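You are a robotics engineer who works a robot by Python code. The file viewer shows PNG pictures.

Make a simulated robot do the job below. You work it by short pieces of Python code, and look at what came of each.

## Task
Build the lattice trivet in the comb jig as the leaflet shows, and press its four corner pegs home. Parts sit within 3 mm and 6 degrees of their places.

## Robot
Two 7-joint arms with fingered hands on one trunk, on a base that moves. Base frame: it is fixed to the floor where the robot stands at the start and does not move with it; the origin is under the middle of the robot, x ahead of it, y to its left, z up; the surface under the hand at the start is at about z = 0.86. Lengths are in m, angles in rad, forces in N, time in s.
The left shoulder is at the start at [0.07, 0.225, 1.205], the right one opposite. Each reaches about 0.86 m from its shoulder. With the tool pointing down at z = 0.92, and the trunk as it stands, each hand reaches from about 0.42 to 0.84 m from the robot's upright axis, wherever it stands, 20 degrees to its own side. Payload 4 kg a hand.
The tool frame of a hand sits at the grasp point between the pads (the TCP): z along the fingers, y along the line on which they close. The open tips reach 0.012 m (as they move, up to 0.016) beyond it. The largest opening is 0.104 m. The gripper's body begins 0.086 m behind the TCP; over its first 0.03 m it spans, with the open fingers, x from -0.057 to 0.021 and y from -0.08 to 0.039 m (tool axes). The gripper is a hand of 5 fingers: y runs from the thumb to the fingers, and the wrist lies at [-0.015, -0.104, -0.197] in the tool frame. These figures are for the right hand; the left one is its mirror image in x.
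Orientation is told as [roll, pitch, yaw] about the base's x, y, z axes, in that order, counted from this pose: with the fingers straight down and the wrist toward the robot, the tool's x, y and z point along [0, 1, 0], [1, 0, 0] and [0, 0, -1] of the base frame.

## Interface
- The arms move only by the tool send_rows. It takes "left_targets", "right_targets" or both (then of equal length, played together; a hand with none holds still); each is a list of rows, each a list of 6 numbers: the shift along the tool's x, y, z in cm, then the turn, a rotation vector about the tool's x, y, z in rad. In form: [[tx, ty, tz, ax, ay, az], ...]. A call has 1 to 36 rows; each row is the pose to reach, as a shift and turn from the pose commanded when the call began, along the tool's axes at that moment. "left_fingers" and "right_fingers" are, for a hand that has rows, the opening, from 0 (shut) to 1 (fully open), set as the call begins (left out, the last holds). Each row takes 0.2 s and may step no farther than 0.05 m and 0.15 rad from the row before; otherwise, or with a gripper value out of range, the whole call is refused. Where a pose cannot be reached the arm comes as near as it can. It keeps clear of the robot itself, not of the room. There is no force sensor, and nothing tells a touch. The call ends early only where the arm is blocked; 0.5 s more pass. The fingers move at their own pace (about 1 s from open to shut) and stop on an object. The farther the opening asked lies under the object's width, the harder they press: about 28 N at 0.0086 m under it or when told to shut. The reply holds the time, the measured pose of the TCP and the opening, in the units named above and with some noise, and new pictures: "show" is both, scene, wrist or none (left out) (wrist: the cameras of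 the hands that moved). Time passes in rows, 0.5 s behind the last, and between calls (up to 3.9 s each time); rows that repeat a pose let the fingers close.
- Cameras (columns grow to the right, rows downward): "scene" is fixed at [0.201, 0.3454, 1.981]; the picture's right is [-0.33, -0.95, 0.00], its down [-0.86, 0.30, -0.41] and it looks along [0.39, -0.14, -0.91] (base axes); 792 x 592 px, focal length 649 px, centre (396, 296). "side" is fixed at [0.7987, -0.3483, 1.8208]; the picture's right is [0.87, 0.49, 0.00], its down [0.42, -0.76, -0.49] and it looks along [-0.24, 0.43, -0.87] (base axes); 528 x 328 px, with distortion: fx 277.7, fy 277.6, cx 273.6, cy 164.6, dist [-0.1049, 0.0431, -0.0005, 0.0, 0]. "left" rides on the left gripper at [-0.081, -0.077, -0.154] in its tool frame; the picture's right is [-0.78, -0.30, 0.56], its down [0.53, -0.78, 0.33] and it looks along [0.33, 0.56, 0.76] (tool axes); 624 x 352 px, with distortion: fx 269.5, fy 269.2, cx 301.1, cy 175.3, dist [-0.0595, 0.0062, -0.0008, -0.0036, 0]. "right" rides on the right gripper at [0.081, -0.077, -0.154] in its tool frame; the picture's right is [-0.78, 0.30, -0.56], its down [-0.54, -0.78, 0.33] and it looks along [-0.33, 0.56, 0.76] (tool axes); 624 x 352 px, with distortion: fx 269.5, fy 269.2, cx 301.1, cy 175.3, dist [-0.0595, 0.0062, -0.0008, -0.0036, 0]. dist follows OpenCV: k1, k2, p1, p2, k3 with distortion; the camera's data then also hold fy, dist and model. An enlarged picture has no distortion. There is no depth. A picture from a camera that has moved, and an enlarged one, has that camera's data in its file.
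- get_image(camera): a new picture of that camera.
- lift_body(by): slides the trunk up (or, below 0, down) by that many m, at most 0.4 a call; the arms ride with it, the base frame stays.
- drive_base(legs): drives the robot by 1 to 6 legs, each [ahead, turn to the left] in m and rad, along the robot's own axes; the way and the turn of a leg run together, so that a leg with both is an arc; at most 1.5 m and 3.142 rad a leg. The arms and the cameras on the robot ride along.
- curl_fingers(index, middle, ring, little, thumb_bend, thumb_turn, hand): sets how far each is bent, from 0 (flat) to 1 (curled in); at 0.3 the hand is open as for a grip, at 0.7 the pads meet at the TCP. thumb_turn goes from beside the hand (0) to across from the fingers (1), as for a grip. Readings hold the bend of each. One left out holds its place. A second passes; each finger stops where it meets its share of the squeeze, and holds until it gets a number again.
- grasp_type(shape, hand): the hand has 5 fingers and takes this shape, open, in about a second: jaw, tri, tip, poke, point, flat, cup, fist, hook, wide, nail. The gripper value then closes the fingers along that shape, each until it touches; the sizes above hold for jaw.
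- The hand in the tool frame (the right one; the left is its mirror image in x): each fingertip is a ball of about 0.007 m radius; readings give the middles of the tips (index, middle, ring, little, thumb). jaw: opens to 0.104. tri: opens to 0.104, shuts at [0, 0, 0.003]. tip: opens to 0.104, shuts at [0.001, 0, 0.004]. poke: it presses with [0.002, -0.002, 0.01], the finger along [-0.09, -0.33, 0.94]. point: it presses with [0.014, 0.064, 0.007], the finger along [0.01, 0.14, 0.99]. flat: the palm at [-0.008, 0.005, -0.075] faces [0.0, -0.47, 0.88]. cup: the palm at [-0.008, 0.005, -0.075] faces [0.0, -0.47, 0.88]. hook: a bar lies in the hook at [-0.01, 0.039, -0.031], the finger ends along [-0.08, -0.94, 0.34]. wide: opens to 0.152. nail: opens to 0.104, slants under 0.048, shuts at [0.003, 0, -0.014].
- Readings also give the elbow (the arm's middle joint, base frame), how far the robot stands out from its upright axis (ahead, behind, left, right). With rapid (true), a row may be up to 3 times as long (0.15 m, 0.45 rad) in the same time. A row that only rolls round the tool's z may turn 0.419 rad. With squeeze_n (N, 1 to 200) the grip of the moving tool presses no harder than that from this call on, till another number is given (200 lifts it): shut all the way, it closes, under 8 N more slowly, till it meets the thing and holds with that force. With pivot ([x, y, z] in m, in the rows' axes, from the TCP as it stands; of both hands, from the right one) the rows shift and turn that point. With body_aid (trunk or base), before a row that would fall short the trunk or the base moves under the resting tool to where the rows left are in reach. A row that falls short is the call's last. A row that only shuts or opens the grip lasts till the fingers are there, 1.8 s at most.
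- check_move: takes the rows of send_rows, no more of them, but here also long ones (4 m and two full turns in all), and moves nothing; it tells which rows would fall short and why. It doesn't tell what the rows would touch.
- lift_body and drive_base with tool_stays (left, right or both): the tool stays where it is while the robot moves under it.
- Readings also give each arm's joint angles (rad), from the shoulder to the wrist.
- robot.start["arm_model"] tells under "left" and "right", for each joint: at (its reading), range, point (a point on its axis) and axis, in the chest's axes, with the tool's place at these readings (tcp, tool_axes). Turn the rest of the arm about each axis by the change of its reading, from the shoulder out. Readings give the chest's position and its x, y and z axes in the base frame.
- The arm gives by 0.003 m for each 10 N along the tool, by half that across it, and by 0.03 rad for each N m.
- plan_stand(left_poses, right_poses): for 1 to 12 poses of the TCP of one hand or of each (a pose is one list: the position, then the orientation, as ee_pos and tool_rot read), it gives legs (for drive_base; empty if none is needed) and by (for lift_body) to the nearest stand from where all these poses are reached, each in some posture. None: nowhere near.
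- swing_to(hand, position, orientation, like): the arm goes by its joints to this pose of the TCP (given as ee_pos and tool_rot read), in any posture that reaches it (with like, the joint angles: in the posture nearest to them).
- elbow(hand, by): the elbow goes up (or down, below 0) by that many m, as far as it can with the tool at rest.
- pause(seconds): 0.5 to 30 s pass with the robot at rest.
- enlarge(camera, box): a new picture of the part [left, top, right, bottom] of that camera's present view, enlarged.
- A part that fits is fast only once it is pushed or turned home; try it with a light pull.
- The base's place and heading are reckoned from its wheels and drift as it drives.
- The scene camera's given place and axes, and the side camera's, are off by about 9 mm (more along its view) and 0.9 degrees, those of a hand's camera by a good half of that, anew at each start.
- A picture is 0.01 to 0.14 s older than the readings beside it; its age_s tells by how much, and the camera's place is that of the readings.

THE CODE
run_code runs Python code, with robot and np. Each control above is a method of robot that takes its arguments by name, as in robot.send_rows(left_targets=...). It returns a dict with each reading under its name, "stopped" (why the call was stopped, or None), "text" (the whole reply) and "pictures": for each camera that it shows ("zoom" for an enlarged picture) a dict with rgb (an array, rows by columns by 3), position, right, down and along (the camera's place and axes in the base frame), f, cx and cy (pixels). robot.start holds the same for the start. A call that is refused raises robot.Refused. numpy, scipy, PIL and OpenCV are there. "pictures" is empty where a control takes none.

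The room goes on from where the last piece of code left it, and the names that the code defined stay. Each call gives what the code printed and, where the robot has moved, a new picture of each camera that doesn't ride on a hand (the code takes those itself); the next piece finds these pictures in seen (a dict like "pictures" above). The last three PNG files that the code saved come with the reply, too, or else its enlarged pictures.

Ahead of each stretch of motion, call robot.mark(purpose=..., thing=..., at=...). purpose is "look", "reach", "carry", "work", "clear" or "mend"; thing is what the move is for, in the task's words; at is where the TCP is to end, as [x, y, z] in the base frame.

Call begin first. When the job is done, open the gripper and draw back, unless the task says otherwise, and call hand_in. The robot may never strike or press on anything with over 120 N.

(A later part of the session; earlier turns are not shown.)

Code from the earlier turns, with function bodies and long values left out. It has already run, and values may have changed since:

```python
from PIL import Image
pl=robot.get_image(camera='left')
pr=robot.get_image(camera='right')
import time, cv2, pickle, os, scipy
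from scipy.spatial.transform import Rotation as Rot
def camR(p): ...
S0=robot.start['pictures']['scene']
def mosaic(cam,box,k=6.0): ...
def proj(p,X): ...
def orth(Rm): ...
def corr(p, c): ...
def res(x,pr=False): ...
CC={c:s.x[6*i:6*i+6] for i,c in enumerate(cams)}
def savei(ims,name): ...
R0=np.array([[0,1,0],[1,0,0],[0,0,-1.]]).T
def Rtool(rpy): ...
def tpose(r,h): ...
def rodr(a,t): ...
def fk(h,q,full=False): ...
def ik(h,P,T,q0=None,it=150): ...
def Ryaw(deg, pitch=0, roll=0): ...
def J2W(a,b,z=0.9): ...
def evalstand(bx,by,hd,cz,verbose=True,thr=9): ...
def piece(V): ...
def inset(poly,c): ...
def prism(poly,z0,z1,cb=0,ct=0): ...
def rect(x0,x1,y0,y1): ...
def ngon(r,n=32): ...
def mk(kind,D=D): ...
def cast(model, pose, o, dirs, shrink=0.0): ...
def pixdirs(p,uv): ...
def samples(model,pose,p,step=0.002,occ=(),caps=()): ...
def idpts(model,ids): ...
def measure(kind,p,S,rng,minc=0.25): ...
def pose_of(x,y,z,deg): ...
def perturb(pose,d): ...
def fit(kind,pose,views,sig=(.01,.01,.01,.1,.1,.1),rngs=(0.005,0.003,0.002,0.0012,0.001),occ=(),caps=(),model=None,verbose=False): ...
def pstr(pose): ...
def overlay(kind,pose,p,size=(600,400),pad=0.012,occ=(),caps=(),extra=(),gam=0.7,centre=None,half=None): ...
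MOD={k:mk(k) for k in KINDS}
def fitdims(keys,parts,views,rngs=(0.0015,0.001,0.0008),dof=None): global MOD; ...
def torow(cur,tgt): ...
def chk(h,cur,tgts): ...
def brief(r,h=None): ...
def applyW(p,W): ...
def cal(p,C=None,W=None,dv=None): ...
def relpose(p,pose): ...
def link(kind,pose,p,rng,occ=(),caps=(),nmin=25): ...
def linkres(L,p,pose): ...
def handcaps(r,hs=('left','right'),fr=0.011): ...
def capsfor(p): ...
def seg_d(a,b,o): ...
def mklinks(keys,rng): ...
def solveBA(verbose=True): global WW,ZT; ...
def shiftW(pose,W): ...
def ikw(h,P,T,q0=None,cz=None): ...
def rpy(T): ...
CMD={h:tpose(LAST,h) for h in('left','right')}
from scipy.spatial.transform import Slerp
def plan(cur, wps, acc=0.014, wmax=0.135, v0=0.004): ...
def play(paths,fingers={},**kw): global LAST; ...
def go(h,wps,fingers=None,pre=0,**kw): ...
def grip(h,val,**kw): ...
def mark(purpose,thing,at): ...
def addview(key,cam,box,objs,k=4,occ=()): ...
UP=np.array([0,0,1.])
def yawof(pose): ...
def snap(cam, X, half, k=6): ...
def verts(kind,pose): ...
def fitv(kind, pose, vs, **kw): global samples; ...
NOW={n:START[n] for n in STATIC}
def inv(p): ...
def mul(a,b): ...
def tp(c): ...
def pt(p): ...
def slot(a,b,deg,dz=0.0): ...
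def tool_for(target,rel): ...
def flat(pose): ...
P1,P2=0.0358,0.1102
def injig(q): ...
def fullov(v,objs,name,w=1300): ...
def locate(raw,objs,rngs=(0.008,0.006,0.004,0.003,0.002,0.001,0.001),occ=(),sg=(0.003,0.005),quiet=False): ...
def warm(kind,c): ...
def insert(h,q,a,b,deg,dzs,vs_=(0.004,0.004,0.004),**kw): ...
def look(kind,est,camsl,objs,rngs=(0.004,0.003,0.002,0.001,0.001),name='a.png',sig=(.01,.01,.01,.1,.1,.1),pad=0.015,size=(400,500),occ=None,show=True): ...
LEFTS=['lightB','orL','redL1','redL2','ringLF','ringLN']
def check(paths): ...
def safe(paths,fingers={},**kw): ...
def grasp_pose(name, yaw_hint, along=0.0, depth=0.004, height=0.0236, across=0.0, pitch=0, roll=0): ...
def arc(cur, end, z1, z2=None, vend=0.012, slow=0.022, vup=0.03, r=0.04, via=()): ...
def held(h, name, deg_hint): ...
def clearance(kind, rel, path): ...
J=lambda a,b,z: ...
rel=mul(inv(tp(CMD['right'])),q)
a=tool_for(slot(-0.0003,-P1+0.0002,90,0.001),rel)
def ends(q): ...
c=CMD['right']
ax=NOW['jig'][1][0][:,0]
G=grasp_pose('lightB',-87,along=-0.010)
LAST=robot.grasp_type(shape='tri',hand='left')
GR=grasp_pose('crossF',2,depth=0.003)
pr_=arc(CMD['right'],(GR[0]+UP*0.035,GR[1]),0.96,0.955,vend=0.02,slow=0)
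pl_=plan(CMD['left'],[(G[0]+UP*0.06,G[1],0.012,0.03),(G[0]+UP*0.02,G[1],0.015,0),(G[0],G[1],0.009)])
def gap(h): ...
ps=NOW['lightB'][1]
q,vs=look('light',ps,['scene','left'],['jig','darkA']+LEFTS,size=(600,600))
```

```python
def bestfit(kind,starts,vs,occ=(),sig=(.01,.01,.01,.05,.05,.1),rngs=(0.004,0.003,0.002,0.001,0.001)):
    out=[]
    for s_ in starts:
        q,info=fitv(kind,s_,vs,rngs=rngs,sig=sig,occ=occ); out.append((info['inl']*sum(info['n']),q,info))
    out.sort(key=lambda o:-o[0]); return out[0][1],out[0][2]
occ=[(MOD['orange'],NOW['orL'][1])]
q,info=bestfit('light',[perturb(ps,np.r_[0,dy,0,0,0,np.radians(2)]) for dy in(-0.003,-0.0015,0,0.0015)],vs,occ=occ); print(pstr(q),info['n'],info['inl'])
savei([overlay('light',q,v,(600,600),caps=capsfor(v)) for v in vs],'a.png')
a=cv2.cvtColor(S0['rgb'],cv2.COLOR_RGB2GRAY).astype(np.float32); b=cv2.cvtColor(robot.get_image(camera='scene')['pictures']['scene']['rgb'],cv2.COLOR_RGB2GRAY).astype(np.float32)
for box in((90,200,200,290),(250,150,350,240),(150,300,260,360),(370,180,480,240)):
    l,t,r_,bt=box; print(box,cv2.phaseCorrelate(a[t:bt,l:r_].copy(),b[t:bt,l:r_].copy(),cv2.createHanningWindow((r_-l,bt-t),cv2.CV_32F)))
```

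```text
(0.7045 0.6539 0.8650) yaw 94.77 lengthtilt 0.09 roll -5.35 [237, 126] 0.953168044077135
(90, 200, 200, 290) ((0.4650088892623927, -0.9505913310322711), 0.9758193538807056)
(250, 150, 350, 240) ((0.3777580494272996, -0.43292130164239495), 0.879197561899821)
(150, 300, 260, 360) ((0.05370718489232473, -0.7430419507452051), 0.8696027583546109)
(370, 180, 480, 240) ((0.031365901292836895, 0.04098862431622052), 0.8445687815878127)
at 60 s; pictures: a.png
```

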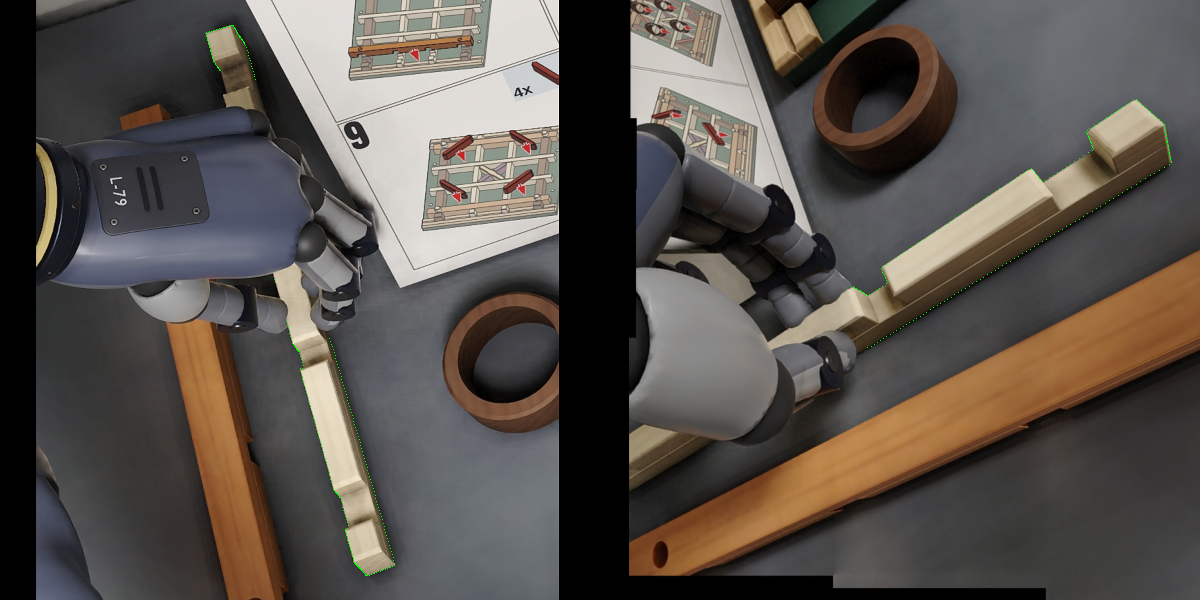

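```python
NOW['lightB']=('light',q); REL=held('left','lightB',-87)
ax,ay=NOW['jig'][1][0][:,0],NOW['jig'][1][0][:,1]
Hv=tool_for(slot(0,P1,-90,0.0135),REL); c=CMD['left']; mark('carry','second light slat (notches up)',tool_for(slot(0,P1,-90),REL)[0])
v1=tool_for(slot(0.0,0.275,-90,0.06),REL)
path=plan(c,[(c[0]+UP*0.05-ax*0.012+ay*0.005,c[1],0.02,0.03),(v1[0],v1[1],0.045,0.07),(Hv[0]+UP*0.045,Hv[1],0.045,0.04),(Hv[0],Hv[1],0.02)])
print(len(path),'clearance',clearance('light',REL,path[4:]),clearance('light',REL,path[:4]))
assert clearance('light',REL,path)>0.018
safe({'left':path})
def look(kind,est,camsl,objs=None,rngs=(0.006,0.004,0.003,0.002,0.001,0.001),name='a.png',sig=(.01,.01,.01,.06,.06,.1),pad=0.015,size=None,occ=None,show=True,jit=(0,),centre=None,half=None):
    vs=[]; size=size or (1200//len(camsl),480); objs=objs or list(NOW)
    for c in camsl:
        if c in('scene','side'): vs.append(cal(snap(c,verts(kind,est),pad)))
        else:
            m=mosaic(c,[0,0,420,352] if c=='right' else [204,0,624,352],3); m['caps']=handcaps(LAST); o=cal(m)['position']
            near=sorted([n for n in objs if n in NOW and (NOW[n][1][1]-o)@m['along']>0.03 and (n=='jig' or np.linalg.norm(NOW[n][1][1]-o)<0.45)],key=lambda n:np.linalg.norm(NOW[n][1][1]-o))
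            vs.append(locate(m,near,occ=[(MOD[kind],est)],rngs=(0.005,0.003,0.002,0.001,0.001)))
    if occ is None: occ=[(MOD[NOW[n][0]],NOW[n][1]) for n in NOW if np.linalg.norm(NOW[n][1][1]-est[1])<0.2]
    st_=[est]+[perturb(est,np.r_[d,0,0,0]) for j in jit if j for d in(est[0][:,0]*j,-est[0][:,0]*j,UP*j)]
    q,info=bestfit(kind,st_,vs,rngs=rngs,sig=sig,occ=occ); print(kind,'in jig',pstr(injig(q)),info['n'],'inl %.2f'%info['inl'],'sd',(info['sd']*1000).round(2),'| expected',pstr(injig(est)))
    if show: savei([overlay(kind,q,v,size,caps=capsfor(v),occ=occ,pad=pad,centre=centre,half=half) for v in vs],name)
    if kind in('dark','light','cross','orange'): ends(q)
    return q,vs
q,vs=look('light',mul(tp(CMD['left']),REL),['scene','side','left'],jit=(0.003,))
```

```text
15 clearance 0.025045916168663085 0.029145162615251352
left 15 rows t=63.4 at [0.527  0.3965 0.9078] err mm [ 1.   0.7 -1.4] mrad [0. 5. 1.] w 0.0067 chest 1.204
 located left [-1.9  0.  -0.5  0.5  4.1  2.2] [('darkA', 227, 0.99), ('jig', 245, 0.82), ('lightA', 138, 0.98), ('darkB', 249, 0.95)]
light in jig (0.0020 0.0363 0.0127) yaw -91.53 lengthtilt -0.76 roll -0.81 [263, 341, 169] inl 0.85 sd [0.05 0.05 0.07 3.18 0.75 0.31] | expected (0.0000 0.0358 0.0135) yaw -90.00 lengthtilt 0.00 roll 0.00
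ends [array([-132.9,   39.9,   14.5]), array([137. ,  32.7,  10.9])]
at 63 s; pictures: scene, side, a.png
```

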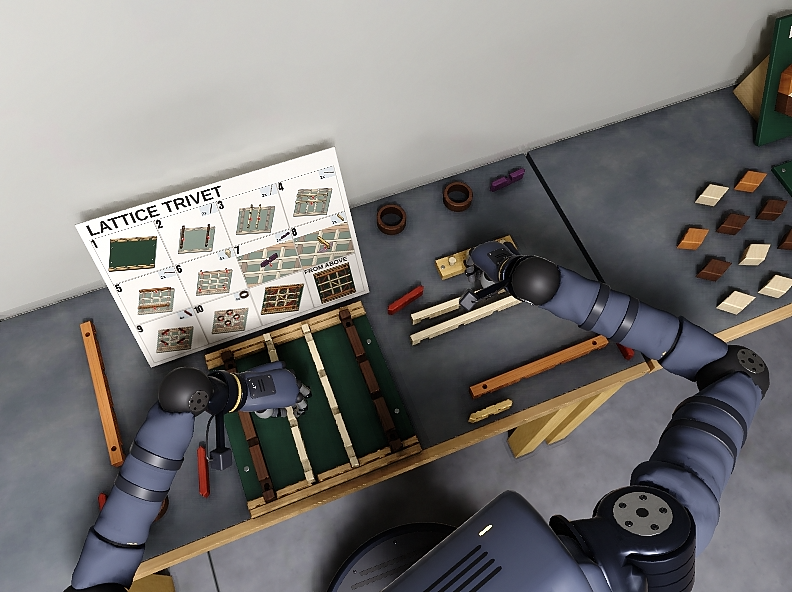

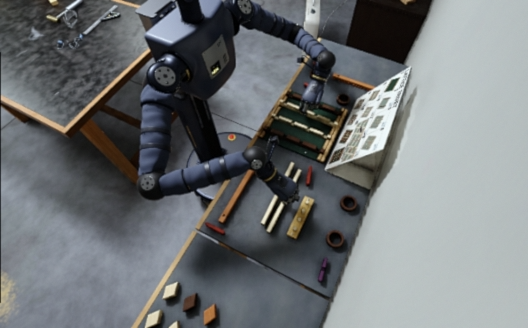

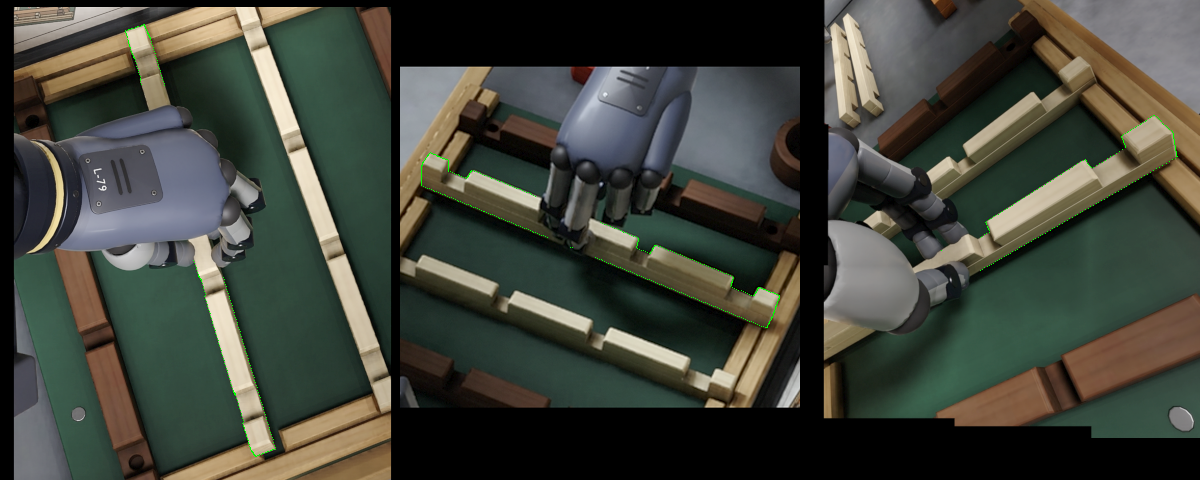

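```python
r,REL=insert('left',q,0,P1,-90,(0.0098,),(0.002,))
q,vs=look('light',mul(tp(CMD['left']),REL),['scene','side','left'],rngs=(0.003,0.002,0.001,0.001))
def off(q,a,b,deg,half=0.135):
    d=mul(inv(slot(a,b,deg)),q); return max(np.abs((d[0]@np.array([0,s*half,0])+d[1]-[0,s*half,0])[:2]).max() for s in(-1,1))
print('off',off(q,0,P1,-90))
if off(q,0,P1,-90)<0.0012:
    r,REL=insert('left',q,0,P1,-90,(0.008,0.0),(0.002,0.0035))
    q,vs=look('light',mul(tp(CMD['left']),REL),['scene','side','left'],jit=(0.003,),name='b.png')
```

```text
left 3 rows t=64.5 at [0.5248 0.395  0.9055] err mm [ 1.1  0.3 -0.7] mrad [ 1.  7. -0.] w 0.0067 chest 1.204
 located left [-2.6  0.1 -0.1  0.3  3.3  1.1] [('darkA', 291, 0.98), ('jig', 266, 0.83), ('lightA', 145, 0.95), ('darkB', 253, 0.96)]
light in jig (-0.0001 0.0361 0.0104) yaw -90.12 lengthtilt 0.06 roll 0.07 [323, 286, 172] inl 0.89 sd [0.05 0.05 0.07 3.18 0.8  0.3 ] | expected (0.0000 0.0358 0.0098) yaw -90.00 lengthtilt 0.00 roll 0.00
ends [array([-135.1,   36.4,   10.2]), array([134.9,  35.8,  10.5])]
off 0.0005680502712009369
left 4 rows t=65.6 at [0.524  0.3939 0.898 ] err mm [ 0.2 -0.5  2.2] mrad [ 2.  6. -2.] w 0.0066 chest 1.204
 located left [-2.9 -0.5 -0.4  1.2 -0.2 -0.7] [('darkA', 287, 0.97), ('jig', 255, 0.82), ('lightA', 135, 0.95), ('darkB', 253, 0.94), ('yellow', 41, 0.83)]
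light in jig (-0.0001 0.0359 0.0010) yaw -90.11 lengthtilt 0.00 roll 0.00 [296, 217, 106] inl 0.93 sd [0.05 0.06 0.09 3.86 0.88 0.34] | expected (0.0000 0.0358 0.0000) yaw -90.00 lengthtilt -0.00 roll 0.00
ends [array([-135.1,   36.1,    1. ]), array([134.9,  35.6,   1. ])]
at 66 s; pictures: scene, side, a.png, b.png
```

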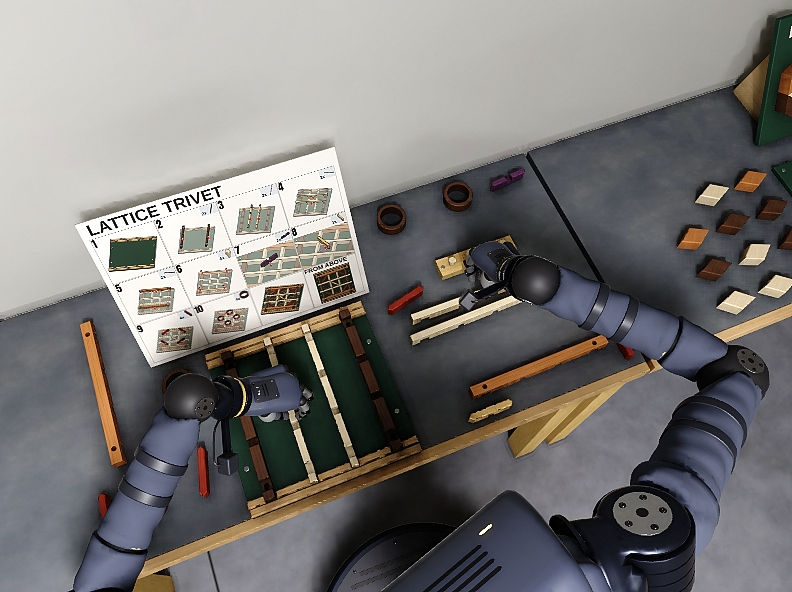

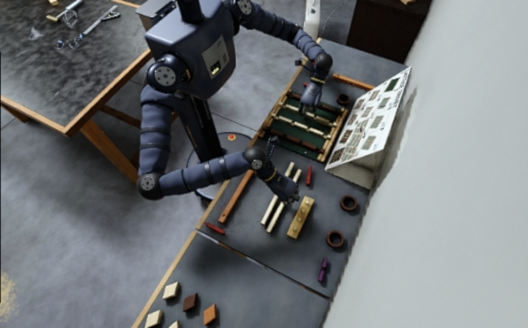

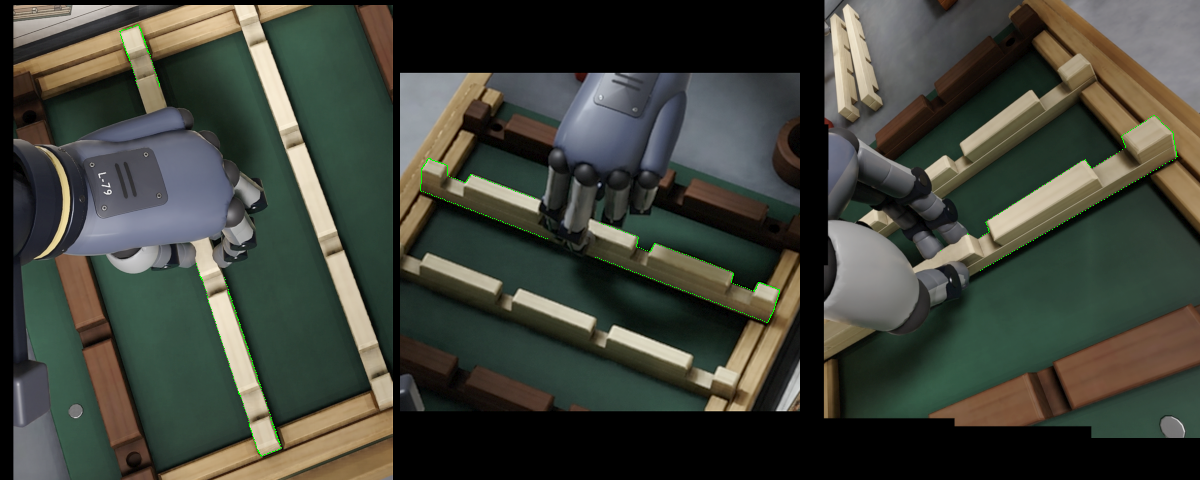

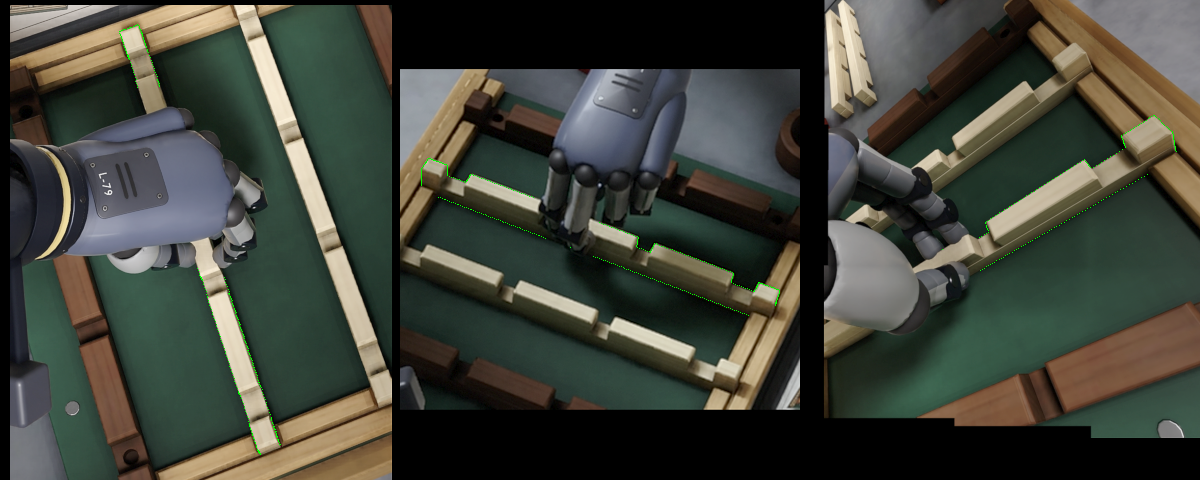

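```python
NOW['lightB']=('light',slot(0,P1,90))
def camnom(h):
    s=1 if h=='right' else -1
    Rc=orth(np.array([[-0.78,0.30*s,-0.56*s],[-0.535*s,-0.78,0.33],[-0.33*s,0.56,0.76]]))
    return Rc,np.array([0.081*s,-0.077,-0.154])
# exact mounts from the pictures' own data, averaged over the views taken
def truetool(h,v):
    p=dict(zip(('right','down','along'),MOUNT[h][0])); p['position']=MOUNT[h][1]; c=corr(p,CC[h])
    T=camR(v).T@camR(c); return v['position']-T@c['position'],T
MOUNT={}
for h,s in(('left',-1),('right',1)):
    Rl=orth(camR(robot.start['pictures']['scene'])) if False else None
pl0=pl['pictures']['left']; pr0=pr['pictures']['right']
Rl=camR(pl0)@R0; Rr_=camR(pr0)@R0; Rm_=orth((Rr_+Rl*np.array([[1,-1,-1],[-1,1,1],[-1,1,1]]))/2); print(Rm_)
MOUNT['right']=(Rm_,np.array([0.081,-0.077,-0.154])); MOUNT['left']=(Rm_*np.array([[1,-1,-1],[-1,1,1],[-1,1,1]]),np.array([-0.081,-0.077,-0.154]))
def handview(h,objs=None,occ=(),k=3):
    m=mosaic(h,[0,0,420,352] if h=='right' else [204,0,624,352],k); m['caps']=handcaps(LAST); o=cal(m)['position']
    near=[n for n in (objs or NOW) if (NOW[n][1][1]-o)@m['along']>0.03 and (n=='jig' or np.linalg.norm(NOW[n][1][1]-o)<0.45)]
    v=locate(m,near,occ=occ,rngs=(0.005,0.003,0.002,0.001,0.001)); P,T=truetool(h,v)
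    print(' tool is off its command by',((P-CMD[h][0])*1000).round(1),(Rot.from_matrix(T@CMD[h][1].T).as_rotvec()*1000).round(0)); return v,(P,T)
v,TT=handview('right')
P,T=TT; im=v['rgb'].copy(); im=(255*(im/255.)**0.6).astype(np.uint8)
for t in np.array(LAST['right_fingertips'])[[0,1,4]]:
    Xw=P+T@t; uv=proj(v,Xw); cv2.circle(im,(int(uv[0]),int(uv[1])),int(0.007*v['f']/((Xw-v['position'])@v['along'])),(255,0,0),1)
c=proj(v,P).astype(int); Image.fromarray(im[c[1]-250:c[1]+250,c[0]-350:c[0]+250]).save('a.png')
for n in('crossF','crossN'):
    rel=mul(inv(tp(TT)),NOW[n][1]); d=rel[0][:,1]; print(n,'line at tool x=0:',(rel[1]-d*rel[1][0]/d[0])*1000)
```

```text
[[-0.776   0.2968 -0.5565]
 [-0.5354 -0.7765  0.3323]
 [-0.3335  0.5558  0.7615]]
 located right [-0.5 -0.7 -1.  -0.3  1.4 -0.4] [('crossF', 209, 1.0), ('crossN', 342, 1.0), ('redR1', 142, 1.0), ('ringR1', 275, 1.0), ('ringR2', 193, 1.0), ('jig', 57, 0.89)]
 tool is off its command by [ 0.1 -0.3  0.8] [-3.  4.  3.]
crossF line at tool x=0: [ 0.     -0.7344 56.4296]
crossN line at tool x=0: [  0.     -34.3953  56.6368]
at 66 s; pictures: a.png
```

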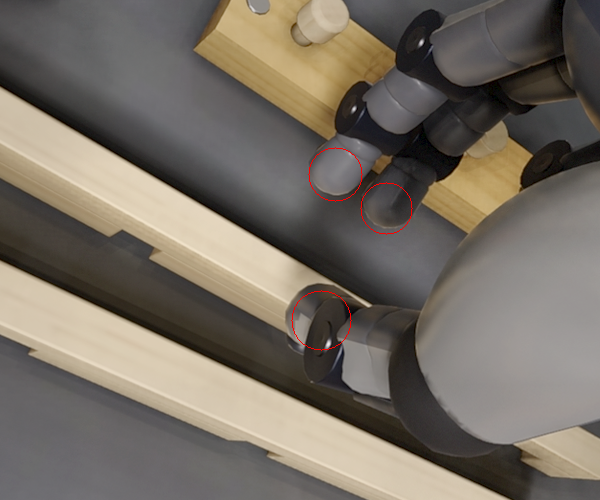

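```python
mark('clear','second light slat (notches up)',CMD['left'][0]); grip('left',0.29)
G=grasp_pose('crossF',2,depth=0.003,across=0.0008); mark('reach','first cross slat (notches down)',G[0])
GL=grasp_pose('orL',-87)
pl_=arc(CMD['left'],(GL[0]+UP*0.085-ax*0.01,GL[1]),0.965,0.975,vend=0.03,slow=0)
pr_=plan(CMD['right'],[(G[0]+UP*0.02,G[1],0.008,0),(G[0],G[1],0.006)])
safe({'left':pl_,'right':pr_})
grip('right',0.0); print('gap',gap('right'),LAST['right_fingertips'])
assert 0.005<gap('right')<0.013
ps=NOW['crossF'][1]; REL=held('right','crossF',2)
def settle(rel,roll):
    # expected turn of a part about its length, in the pinch
    piv=np.array([0,0,0.0035]); Rr=rodr([1,0,0],np.radians(roll)); return (Rr@rel[0],Rr@(rel[1]-piv)+piv)
print(Rot.from_matrix(mul(tp(CMD['right']),settle(REL,-2))[0]).as_euler('ZXY',degrees=True))
if Rot.from_matrix(mul(tp(CMD['right']),settle(REL,-2))[0]).as_euler('ZXY',degrees=True)[2]>0: ROLL=-2
else: ROLL=2
REL=settle(REL,ROLL)
Hv=tool_for(slot(P1,0,0,0.029),REL); mark('carry','first cross slat (notches down)',tool_for(slot(P1,0,0),REL)[0])
safe({'right':arc(CMD['right'],Hv,0.96,0.96,vend=0.02,slow=0,vup=0.02)})
q,vs=look('cross',mul(tp(CMD['right']),REL),['scene','side','right','left'],jit=(0.003,))
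```

```text
left 1 rows t=67.1 at [0.5241 0.3939 0.8979] err mm [ 0.3 -0.5  2.1] mrad [ 2.  6. -2.] w 0.0308 chest 1.204
left 12 rows t=70.0 at [0.6647 0.695  0.9707] err mm [0.4 0.4 1.4] mrad [-2. -2. -2.] w 0.0309 chest 1.204
right 12 rows t=70.0 at [0.636  0.0035 0.8849] err mm [ 1.  -0.2 -0.4] mrad [-4.  5.  3.] w 0.0217 chest 1.204
right 1 rows t=71.1 at [0.6361 0.0034 0.8845] err mm [ 1.1 -0.3 -0.8] mrad [-2.  5.  3.] w 0.0081 chest 1.204
gap 0.007249999999999998 [[0.0089, 0.0091, 0.0035], [-0.0097, 0.01, 0.0039], [-0.0256, -0.0063, -0.0566], [-0.0366, -0.0076, -0.063], [0.0007, -0.0117, 0.0028]]
[ 2.387  0.    -2.   ]
right 15 rows t=74.5 at [0.5756 0.362  0.9262] err mm [0.4 1.2 0.1] mrad [ 2. -0. -1.] w 0.0069 chest 1.204
 located right [ 1.1  1.6  0.8  1.3 -0.1 -0.6] [('darkA', 235, 0.8), ('lightB', 202, 0.83), ('jig', 177, 0.99), ('lightA', 33, 0.85), ('darkB', 27, 0.81), ('ringLF', 197, 0.97)]
 located left [-0.6 -1.6 -0.2  0.8  0.5 -0.4] [('orL', 245, 0.98), ('redL2', 77, 1.0), ('ringLN', 271, 0.98), ('ringLF', 271, 0.99), ('redL1', 142, 1.0), ('darkA', 299, 0.75), ('lightB', 143, 0.76), ('jig', 304, 0.9)]
cross in jig (0.0356 -0.0027 0.0287) yaw -0.97 lengthtilt 0.03 roll 0.34 [101, 208, 186, 224] inl 0.93 sd [0.05 0.05 0.11 1.07 2.84 0.33] | expected (0.0358 0.0000 0.0290) yaw -0.00 lengthtilt 0.00 roll -0.00
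ends [array([  33.3, -137.6,   28.6]), array([ 37.8, 132.3,  28.7])]
at 75 s; pictures: scene, side, a.png
```

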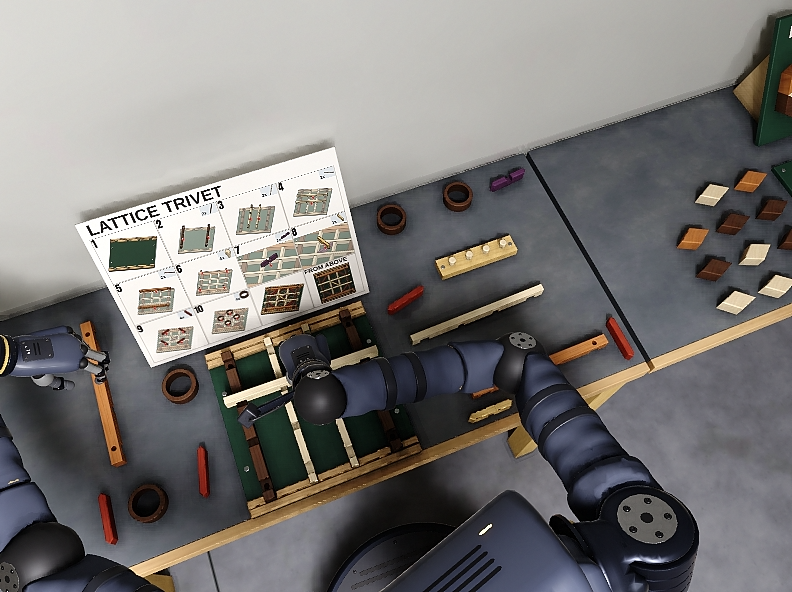

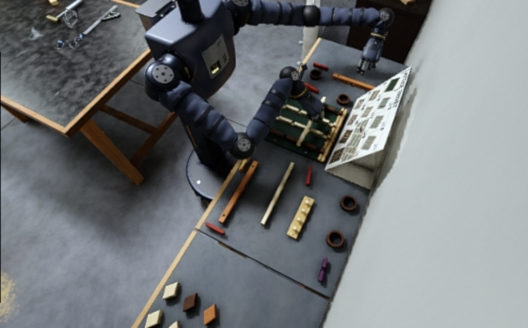

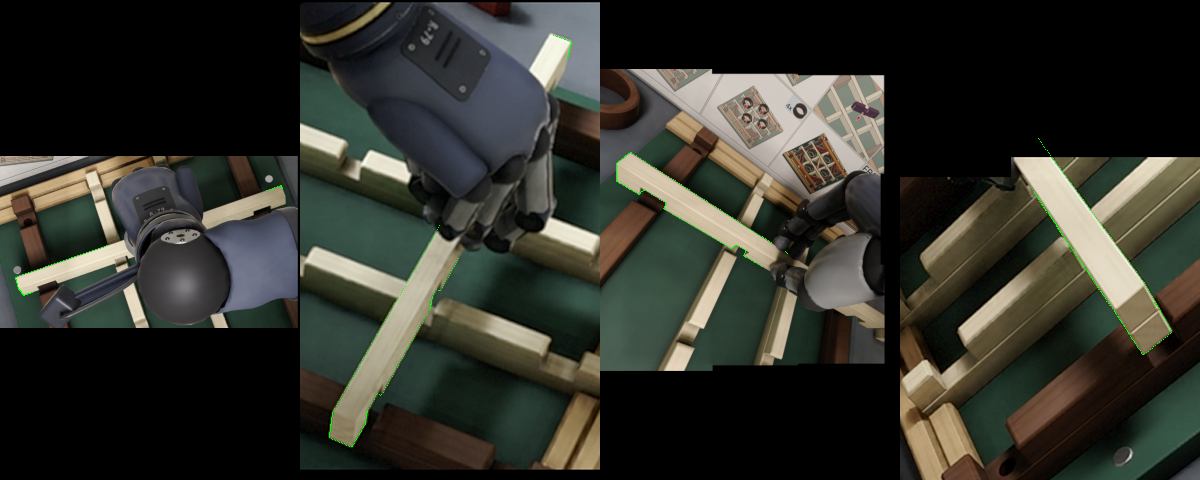

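```python
r,REL=insert('right',q,P1,0,0,(0.026,0.0145),(0.002,0.004))
q,vs=look('cross',mul(tp(CMD['right']),REL),['scene','side','right','left'],rngs=(0.003,0.002,0.001,0.001))
print('off',off(q,P1,0,0))
if off(q,P1,0,0)<0.0012:
    r,REL=insert('right',q,P1,0,0,(0.0128,-0.0005),(0.002,0.0035))
    q,vs=look('cross',mul(tp(CMD['right']),REL),['scene','side','right','left'],jit=(0.004,),name='b.png')
```

```text
right 5 rows t=75.8 at [0.5757 0.3644 0.9117] err mm [ 0.5  0.9 -0.2] mrad [-0. -0. -3.] w 0.0069 chest 1.204
 located right [ 1.   2.1  0.5  3.   0.5 -0.8] [('darkA', 211, 0.75), ('lightB', 181, 0.8), ('jig', 177, 0.99), ('lightA', 35, 0.66), ('ringLF', 160, 0.97)]
 located left [-0.6 -1.6 -0.2  0.7  0.6 -0.5] [('orL', 245, 1.0), ('redL2', 77, 1.0), ('ringLN', 270, 0.97), ('ringLF', 271, 0.98), ('redL1', 142, 1.0), ('darkA', 298, 0.73), ('lightB', 132, 0.8), ('jig', 303, 0.9)]
cross in jig (0.0360 -0.0001 0.0147) yaw -0.02 lengthtilt -0.19 roll -0.19 [116, 196, 168, 169] inl 0.97 sd [0.05 0.05 0.11 1.06 2.73 0.31] | expected (0.0358 0.0000 0.0145) yaw 0.00 lengthtilt 0.00 roll -0.00
ends [array([  36. , -135.1,   15.1]), array([ 36.1, 134.9,  14.2])]
off 0.00027914727610367507
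right 5 rows t=77.1 at [0.5758 0.3637 0.8966] err mm [ 0.8  0.2 -0.2] mrad [ 0.  3. -3.] w 0.0069 chest 1.204
 located right [ 0.6  0.6 -0.7 -0.6  0.3  1.3] [('darkA', 230, 0.9), ('lightB', 203, 0.75), ('jig', 175, 0.9), ('ringLF', 118, 0.92)]
 located left [-0.5 -1.7 -0.1  0.8  0.3 -0.3] [('orL', 245, 1.0), ('redL2', 77, 1.0), ('ringLN', 271, 0.99), ('ringLF', 271, 0.98), ('redL1', 142, 1.0), ('darkA', 276, 0.92), ('lightB', 130, 0.87), ('jig', 304, 0.92)]
cross in jig (0.0359 -0.0001 0.0003) yaw -0.02 lengthtilt 0.06 roll 0.57 [119, 181, 146, 156] inl 0.91 sd [0.06 0.06 0.12 1.25 3.21 0.33] | expected (0.0358 0.0000 -0.0005) yaw -0.00 lengthtilt 0.00 roll 0.00
ends [array([  35.8, -135.1,    0.2]), array([ 35.9, 134.9,   0.5])]
at 77 s; pictures: scene, side, a.png, b.png
```

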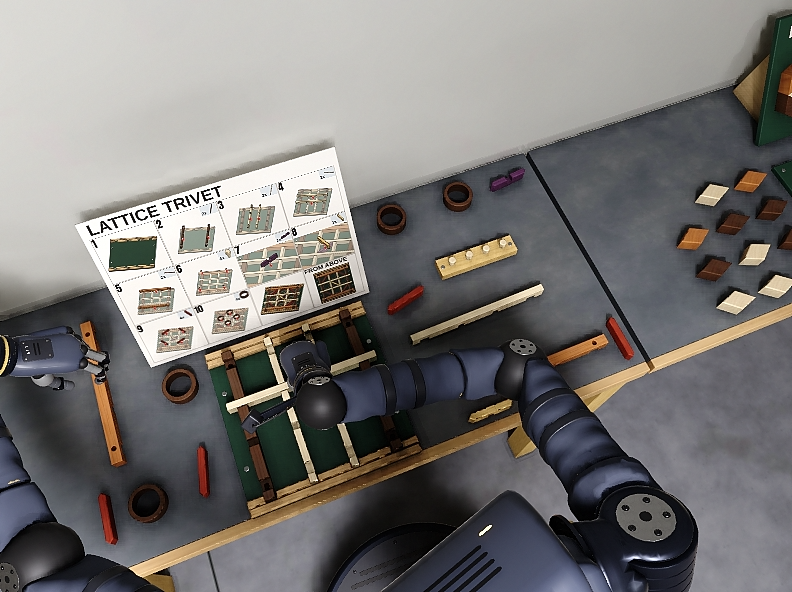

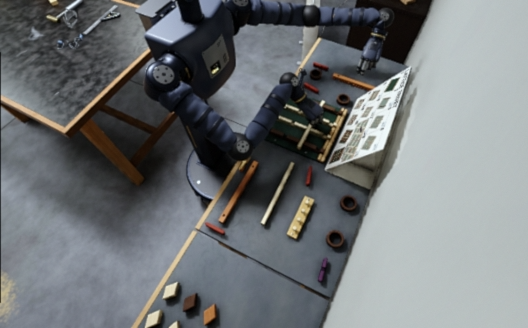

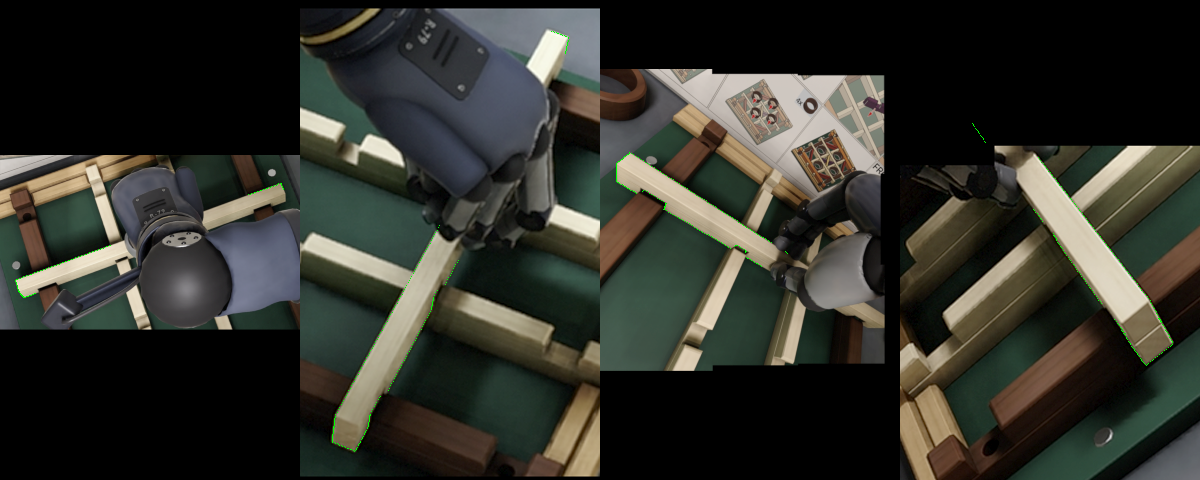

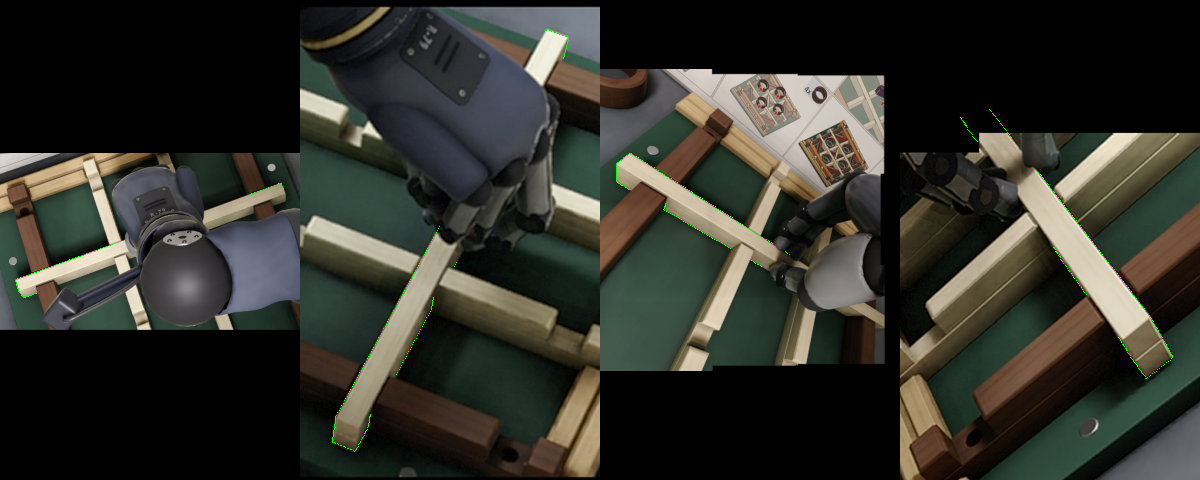

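```python
NOW['crossF']=('cross',slot(P1,0,0))
def refit(name,camsl=('scene','side')):
    kind,ps=NOW[name]; vs=[cal(snap(c,verts(kind,ps),0.012)) for c in camsl]
    q,info=fitv(kind,ps,vs,sig=(.01,.01,.0005,1e-4,1e-4,.1 if kind!='ring' else 1e-5),rngs=(0.003,0.002,0.001,0.001)); print(name,'moved',((q[1]-ps[1])*1000).round(1),round(yawof(q)-yawof(ps),2),info['n'],round(info['inl'],2)); return q
q=refit('crossN')
assert np.linalg.norm(q[1]-NOW['crossN'][1][1])<0.001
mark('clear','first cross slat (notches down)',CMD['right'][0]); grip('right',0.26)
G=grasp_pose('crossN',2,depth=0.003); mark('reach','second cross slat (notches down)',G[0])
safe({'right':arc(CMD['right'],G,0.955,0.95)})
grip('right',0.0); print('gap',gap('right'),LAST['right_fingertips'])
assert 0.005<gap('right')<0.013
REL=settle(held('right','crossN',2),ROLL)
Hv=tool_for(slot(-P1,0.001,0,0.029),REL); mark('carry','second cross slat (notches down)',tool_for(slot(-P1,0,0),REL)[0])
safe({'right':arc(CMD['right'],Hv,0.96,0.96,vend=0.02,slow=0)})
q,vs=look('cross',mul(tp(CMD['right']),REL),['scene','side','right','left'],jit=(0.003,))
```

```text
crossN moved [ 0.1 -0.  -0.1] -0.0 [397, 390] 0.98
right 1 rows t=78.6 at [0.5758 0.3637 0.8969] err mm [0.8 0.2 0.1] mrad [ 0.  3. -3.] w 0.0275 chest 1.204
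right 14 rows t=81.9 at [0.5986 0.0174 0.8851] err mm [-0.8 -1.4 -0.2] mrad [ 0. -1.  3.] w 0.0278 chest 1.204
right 1 rows t=83.6 at [0.5997 0.0174 0.8859] err mm [ 0.3 -1.4  0.6] mrad [ 2. -2.  3.] w 0.0065 chest 1.204
gap 0.007049999999999999 [[0.0078, 0.0092, 0.0038], [-0.0086, 0.0095, 0.004], [-0.0246, -0.0069, -0.0611], [-0.0357, -0.0082, -0.0665], [-0.0002, -0.0117, 0.0023]]
right 14 rows t=86.8 at [0.5025 0.358  0.9272] err mm [-0.3 -0.8  1.1] mrad [-1. -0.  3.] w 0.0063 chest 1.204
 located right [ 1.2  1.1 -0.4  0.3  0.6  1.7] [('darkA', 316, 0.94), ('lightB', 219, 0.86), ('jig', 221, 0.94), ('redL1', 58, 1.0), ('lightA', 59, 0.95), ('crossF', 169, 0.96), ('ringLF', 112, 0.91)]
 located left [-0.4 -1.8 -0.1  0.6  0.1 -0.3] [('orL', 245, 1.0), ('redL2', 76, 1.0), ('ringLN', 271, 1.0), ('ringLF', 271, 0.99), ('redL1', 142, 0.99), ('darkA', 294, 0.84), ('lightB', 150, 0.81), ('jig', 353, 0.92)]
cross in jig (-0.0374 -0.0010 0.0286) yaw 0.44 lengthtilt 0.38 roll -0.17 [118, 232, 188, 40] inl 0.97 sd [0.05 0.05 0.12 1.25 3.4  0.4 ] | expected (-0.0358 0.0010 0.0290) yaw -0.00 lengthtilt 0.00 roll 0.00
ends [array([ -36.3, -136. ,   27.7]), array([-38.4, 134. ,  29.5])]
at 87 s; pictures: scene, side, a.png
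```

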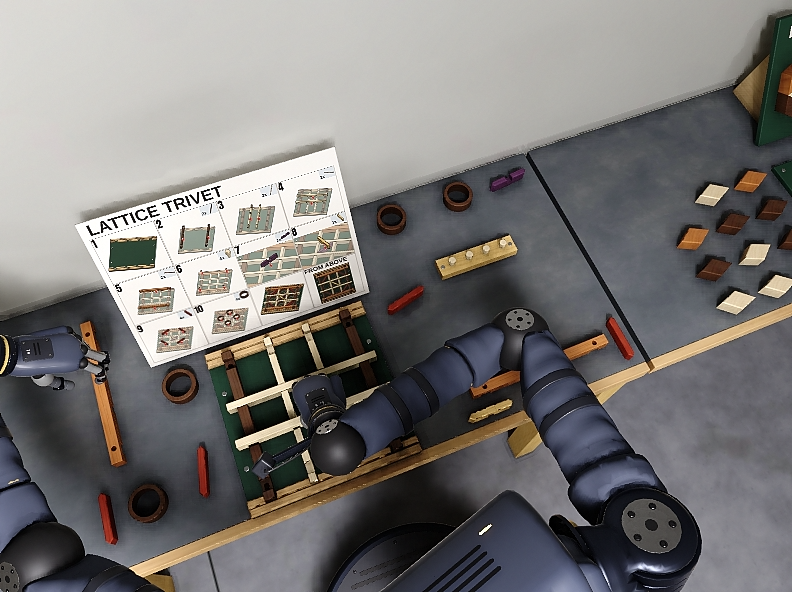

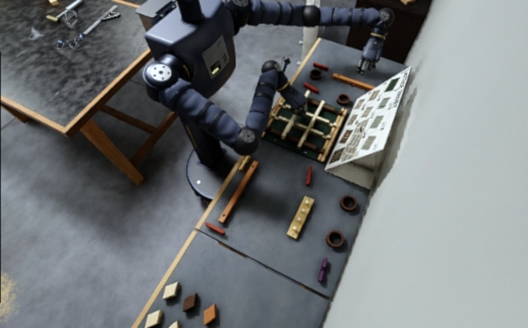

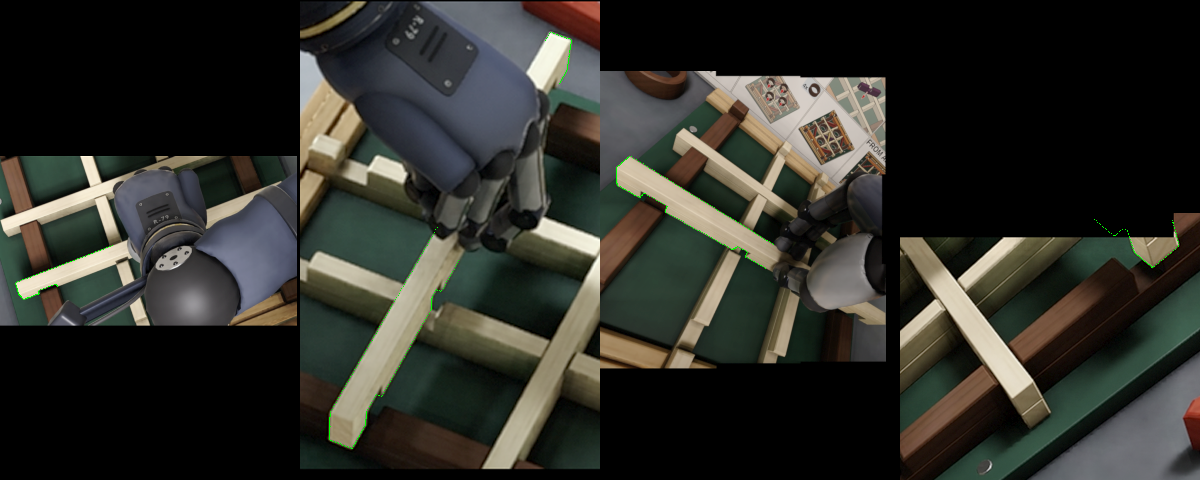

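```python
r,REL=insert('right',q,-P1,0,0,(0.026,0.0145),(0.002,0.004))
q,vs=look('cross',mul(tp(CMD['right']),REL),['scene','side','right'],rngs=(0.003,0.002,0.001,0.001),show=False)
print('off',off(q,-P1,0,0))
if off(q,-P1,0,0)<0.0012:
    r,REL=insert('right',q,-P1,0,0,(0.0128,-0.0005),(0.002,0.0035))
    q,vs=look('cross',mul(tp(CMD['right']),REL),['scene','side','right'],jit=(0.004,),name='b.png')
```

```text
right 5 rows t=88.2 at [0.504  0.3594 0.9128] err mm [-0.4 -0.6  0.8] mrad [-0. -3.  3.] w 0.0063 chest 1.204
 located right [ 1.   0.6 -0.4  2.3  0.4 -1. ] [('darkA', 307, 0.94), ('lightB', 219, 0.84), ('jig', 223, 0.88), ('redL1', 51, 1.0), ('lightA', 61, 0.98), ('crossF', 166, 0.96), ('ringLF', 65, 0.98)]
cross in jig (-0.0355 -0.0005 0.0146) yaw -0.04 lengthtilt 0.08 roll -0.06 [118, 219, 170] inl 0.95 sd [0.06 0.06 0.13 1.27 3.67 0.45] | expected (-0.0358 -0.0000 0.0145) yaw -0.00 lengthtilt 0.00 roll -0.00
ends [array([ -35.6, -135.5,   14.4]), array([-35.4, 134.5,  14.8])]
off 0.000542442471735044
right 5 rows t=89.5 at [0.5039 0.3608 0.8976] err mm [-0.2  0.2  0.6] mrad [ 1. -4.  2.] w 0.0063 chest 1.204
 located right [ 1.1  1.6 -0.2  0.7  2.3  1.8] [('darkA', 289, 0.93), ('lightB', 238, 0.73), ('jig', 224, 0.71), ('redL1', 48, 1.0), ('lightA', 55, 0.87), ('crossF', 159, 0.94), ('ringLF', 37, 0.92)]
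cross in jig (-0.0357 0.0004 0.0002) yaw -0.10 lengthtilt -0.07 roll -0.18 [102, 173, 146] inl 0.93 sd [0.07 0.07 0.14 1.26 3.83 0.49] | expected (-0.0358 -0.0000 -0.0005) yaw 0.00 lengthtilt 0.00 roll 0.00
ends [array([ -35.9, -134.6,    0.3]), array([-35.4, 135.4,   0. ])]
at 90 s; pictures: scene, side, b.png
```

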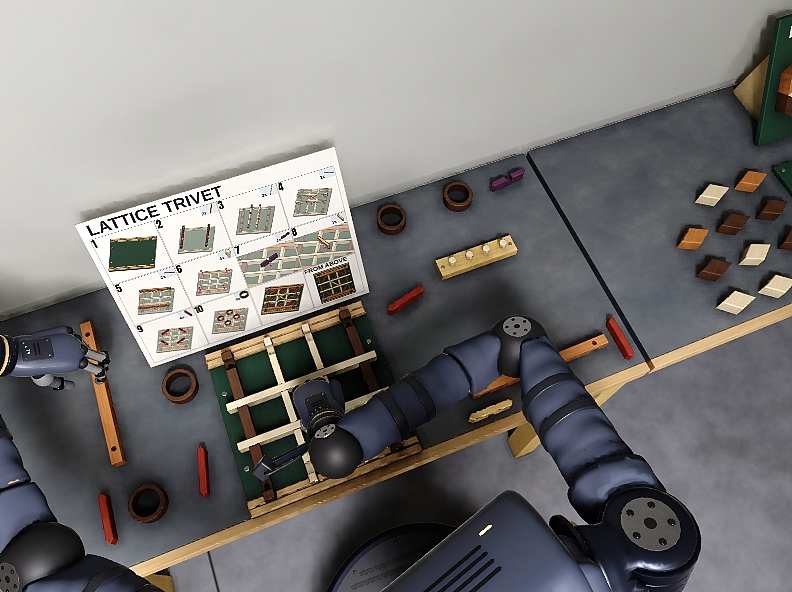

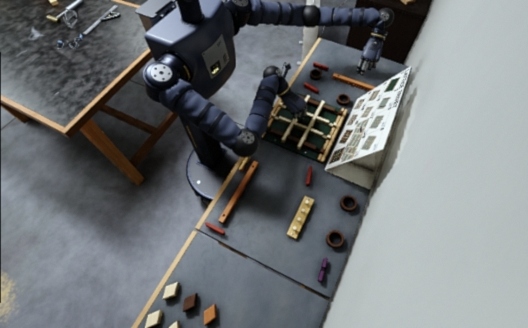

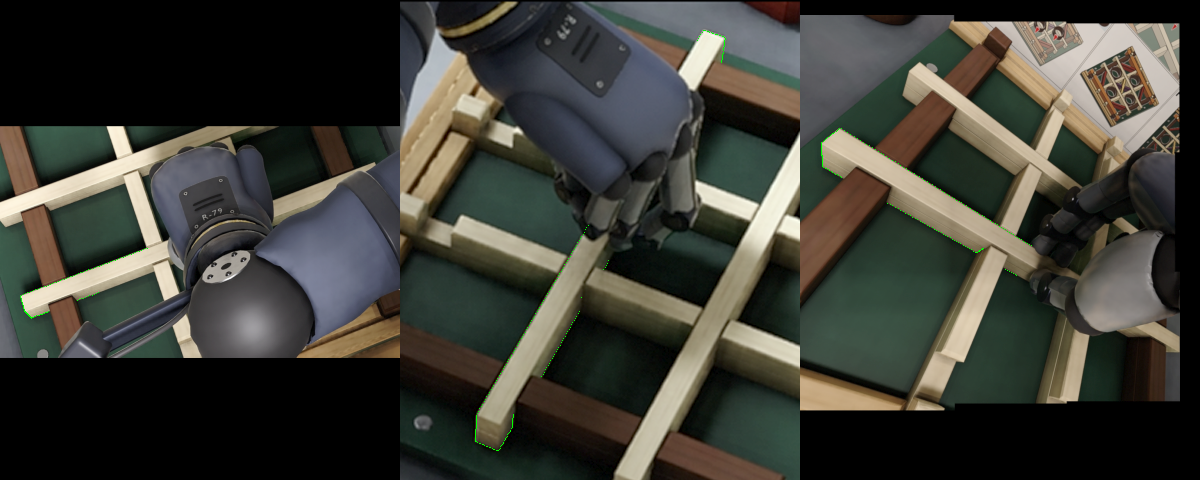

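```python
NOW['crossN']=('cross',slot(-P1,0,0))
mark('clear','second cross slat (notches down)',CMD['right'][0]); grip('right',0.32)
G=grasp_pose('orR',2,depth=0.002); mark('reach','first orange slat',G[0])
safe({'right':arc(CMD['right'],G,0.955,0.95)})
grip('right',0.0); print('gap',gap('right'),LAST['right_fingertips'])
assert 0.010<gap('right')<0.019
REL=settle(held('right','orR',2),ROLL)
Hv=tool_for(slot(-P2,0.001,0,0.029),REL); mark('carry','first orange slat',tool_for(slot(-P2,0,0),REL)[0])
safe({'right':arc(CMD['right'],Hv,0.96,0.96,vend=0.02,slow=0)})
q,vs=look('orange',mul(tp(CMD['right']),REL),['scene','side','right'],jit=(0.003,)); brief(LAST,'right')
```

```text
right 1 rows t=91.2 at [0.5037 0.361  0.8977] err mm [-0.4  0.4  0.7] mrad [ 1. -1.  2.] w 0.0328 chest 1.204
CHECK: right hand would fall short: row 9, 10, 11, 12 (row 9: joint 4 at its end (1 is at the shoulder); short by 0.022 m and 0.0 rad; another posture of the arm reaches the last pose; with body_aid the robot looks for a place from which the rows are in reach)
right fingertips at the last pose, as now bent (base frame): [[0.491, -0.037, 0.882], [0.492, -0.055, 0.882], [0.463, -0.073, 0.942], [0.463, -0.084, 0.948], [0.444, -0.049, 0.883]]
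Traceback (most recent call last):
  File "code52", line 5, in <module>
    safe({'right':arc(CMD['right'],G,0.955,0.95)})
    ~~~~^^^^^^^^^^^^^^^^^^^^^^^^^^^^^^^^^^^^^^^^^^
  File "code35", line 9, in safe
    if not check(paths): raise RuntimeError('not in reach')
                         ^^^^^^^^^^^^^^^^^^^^^^^^^^^^^^^^^^
RuntimeError: not in reach
at 91 s; pictures: scene, side
```

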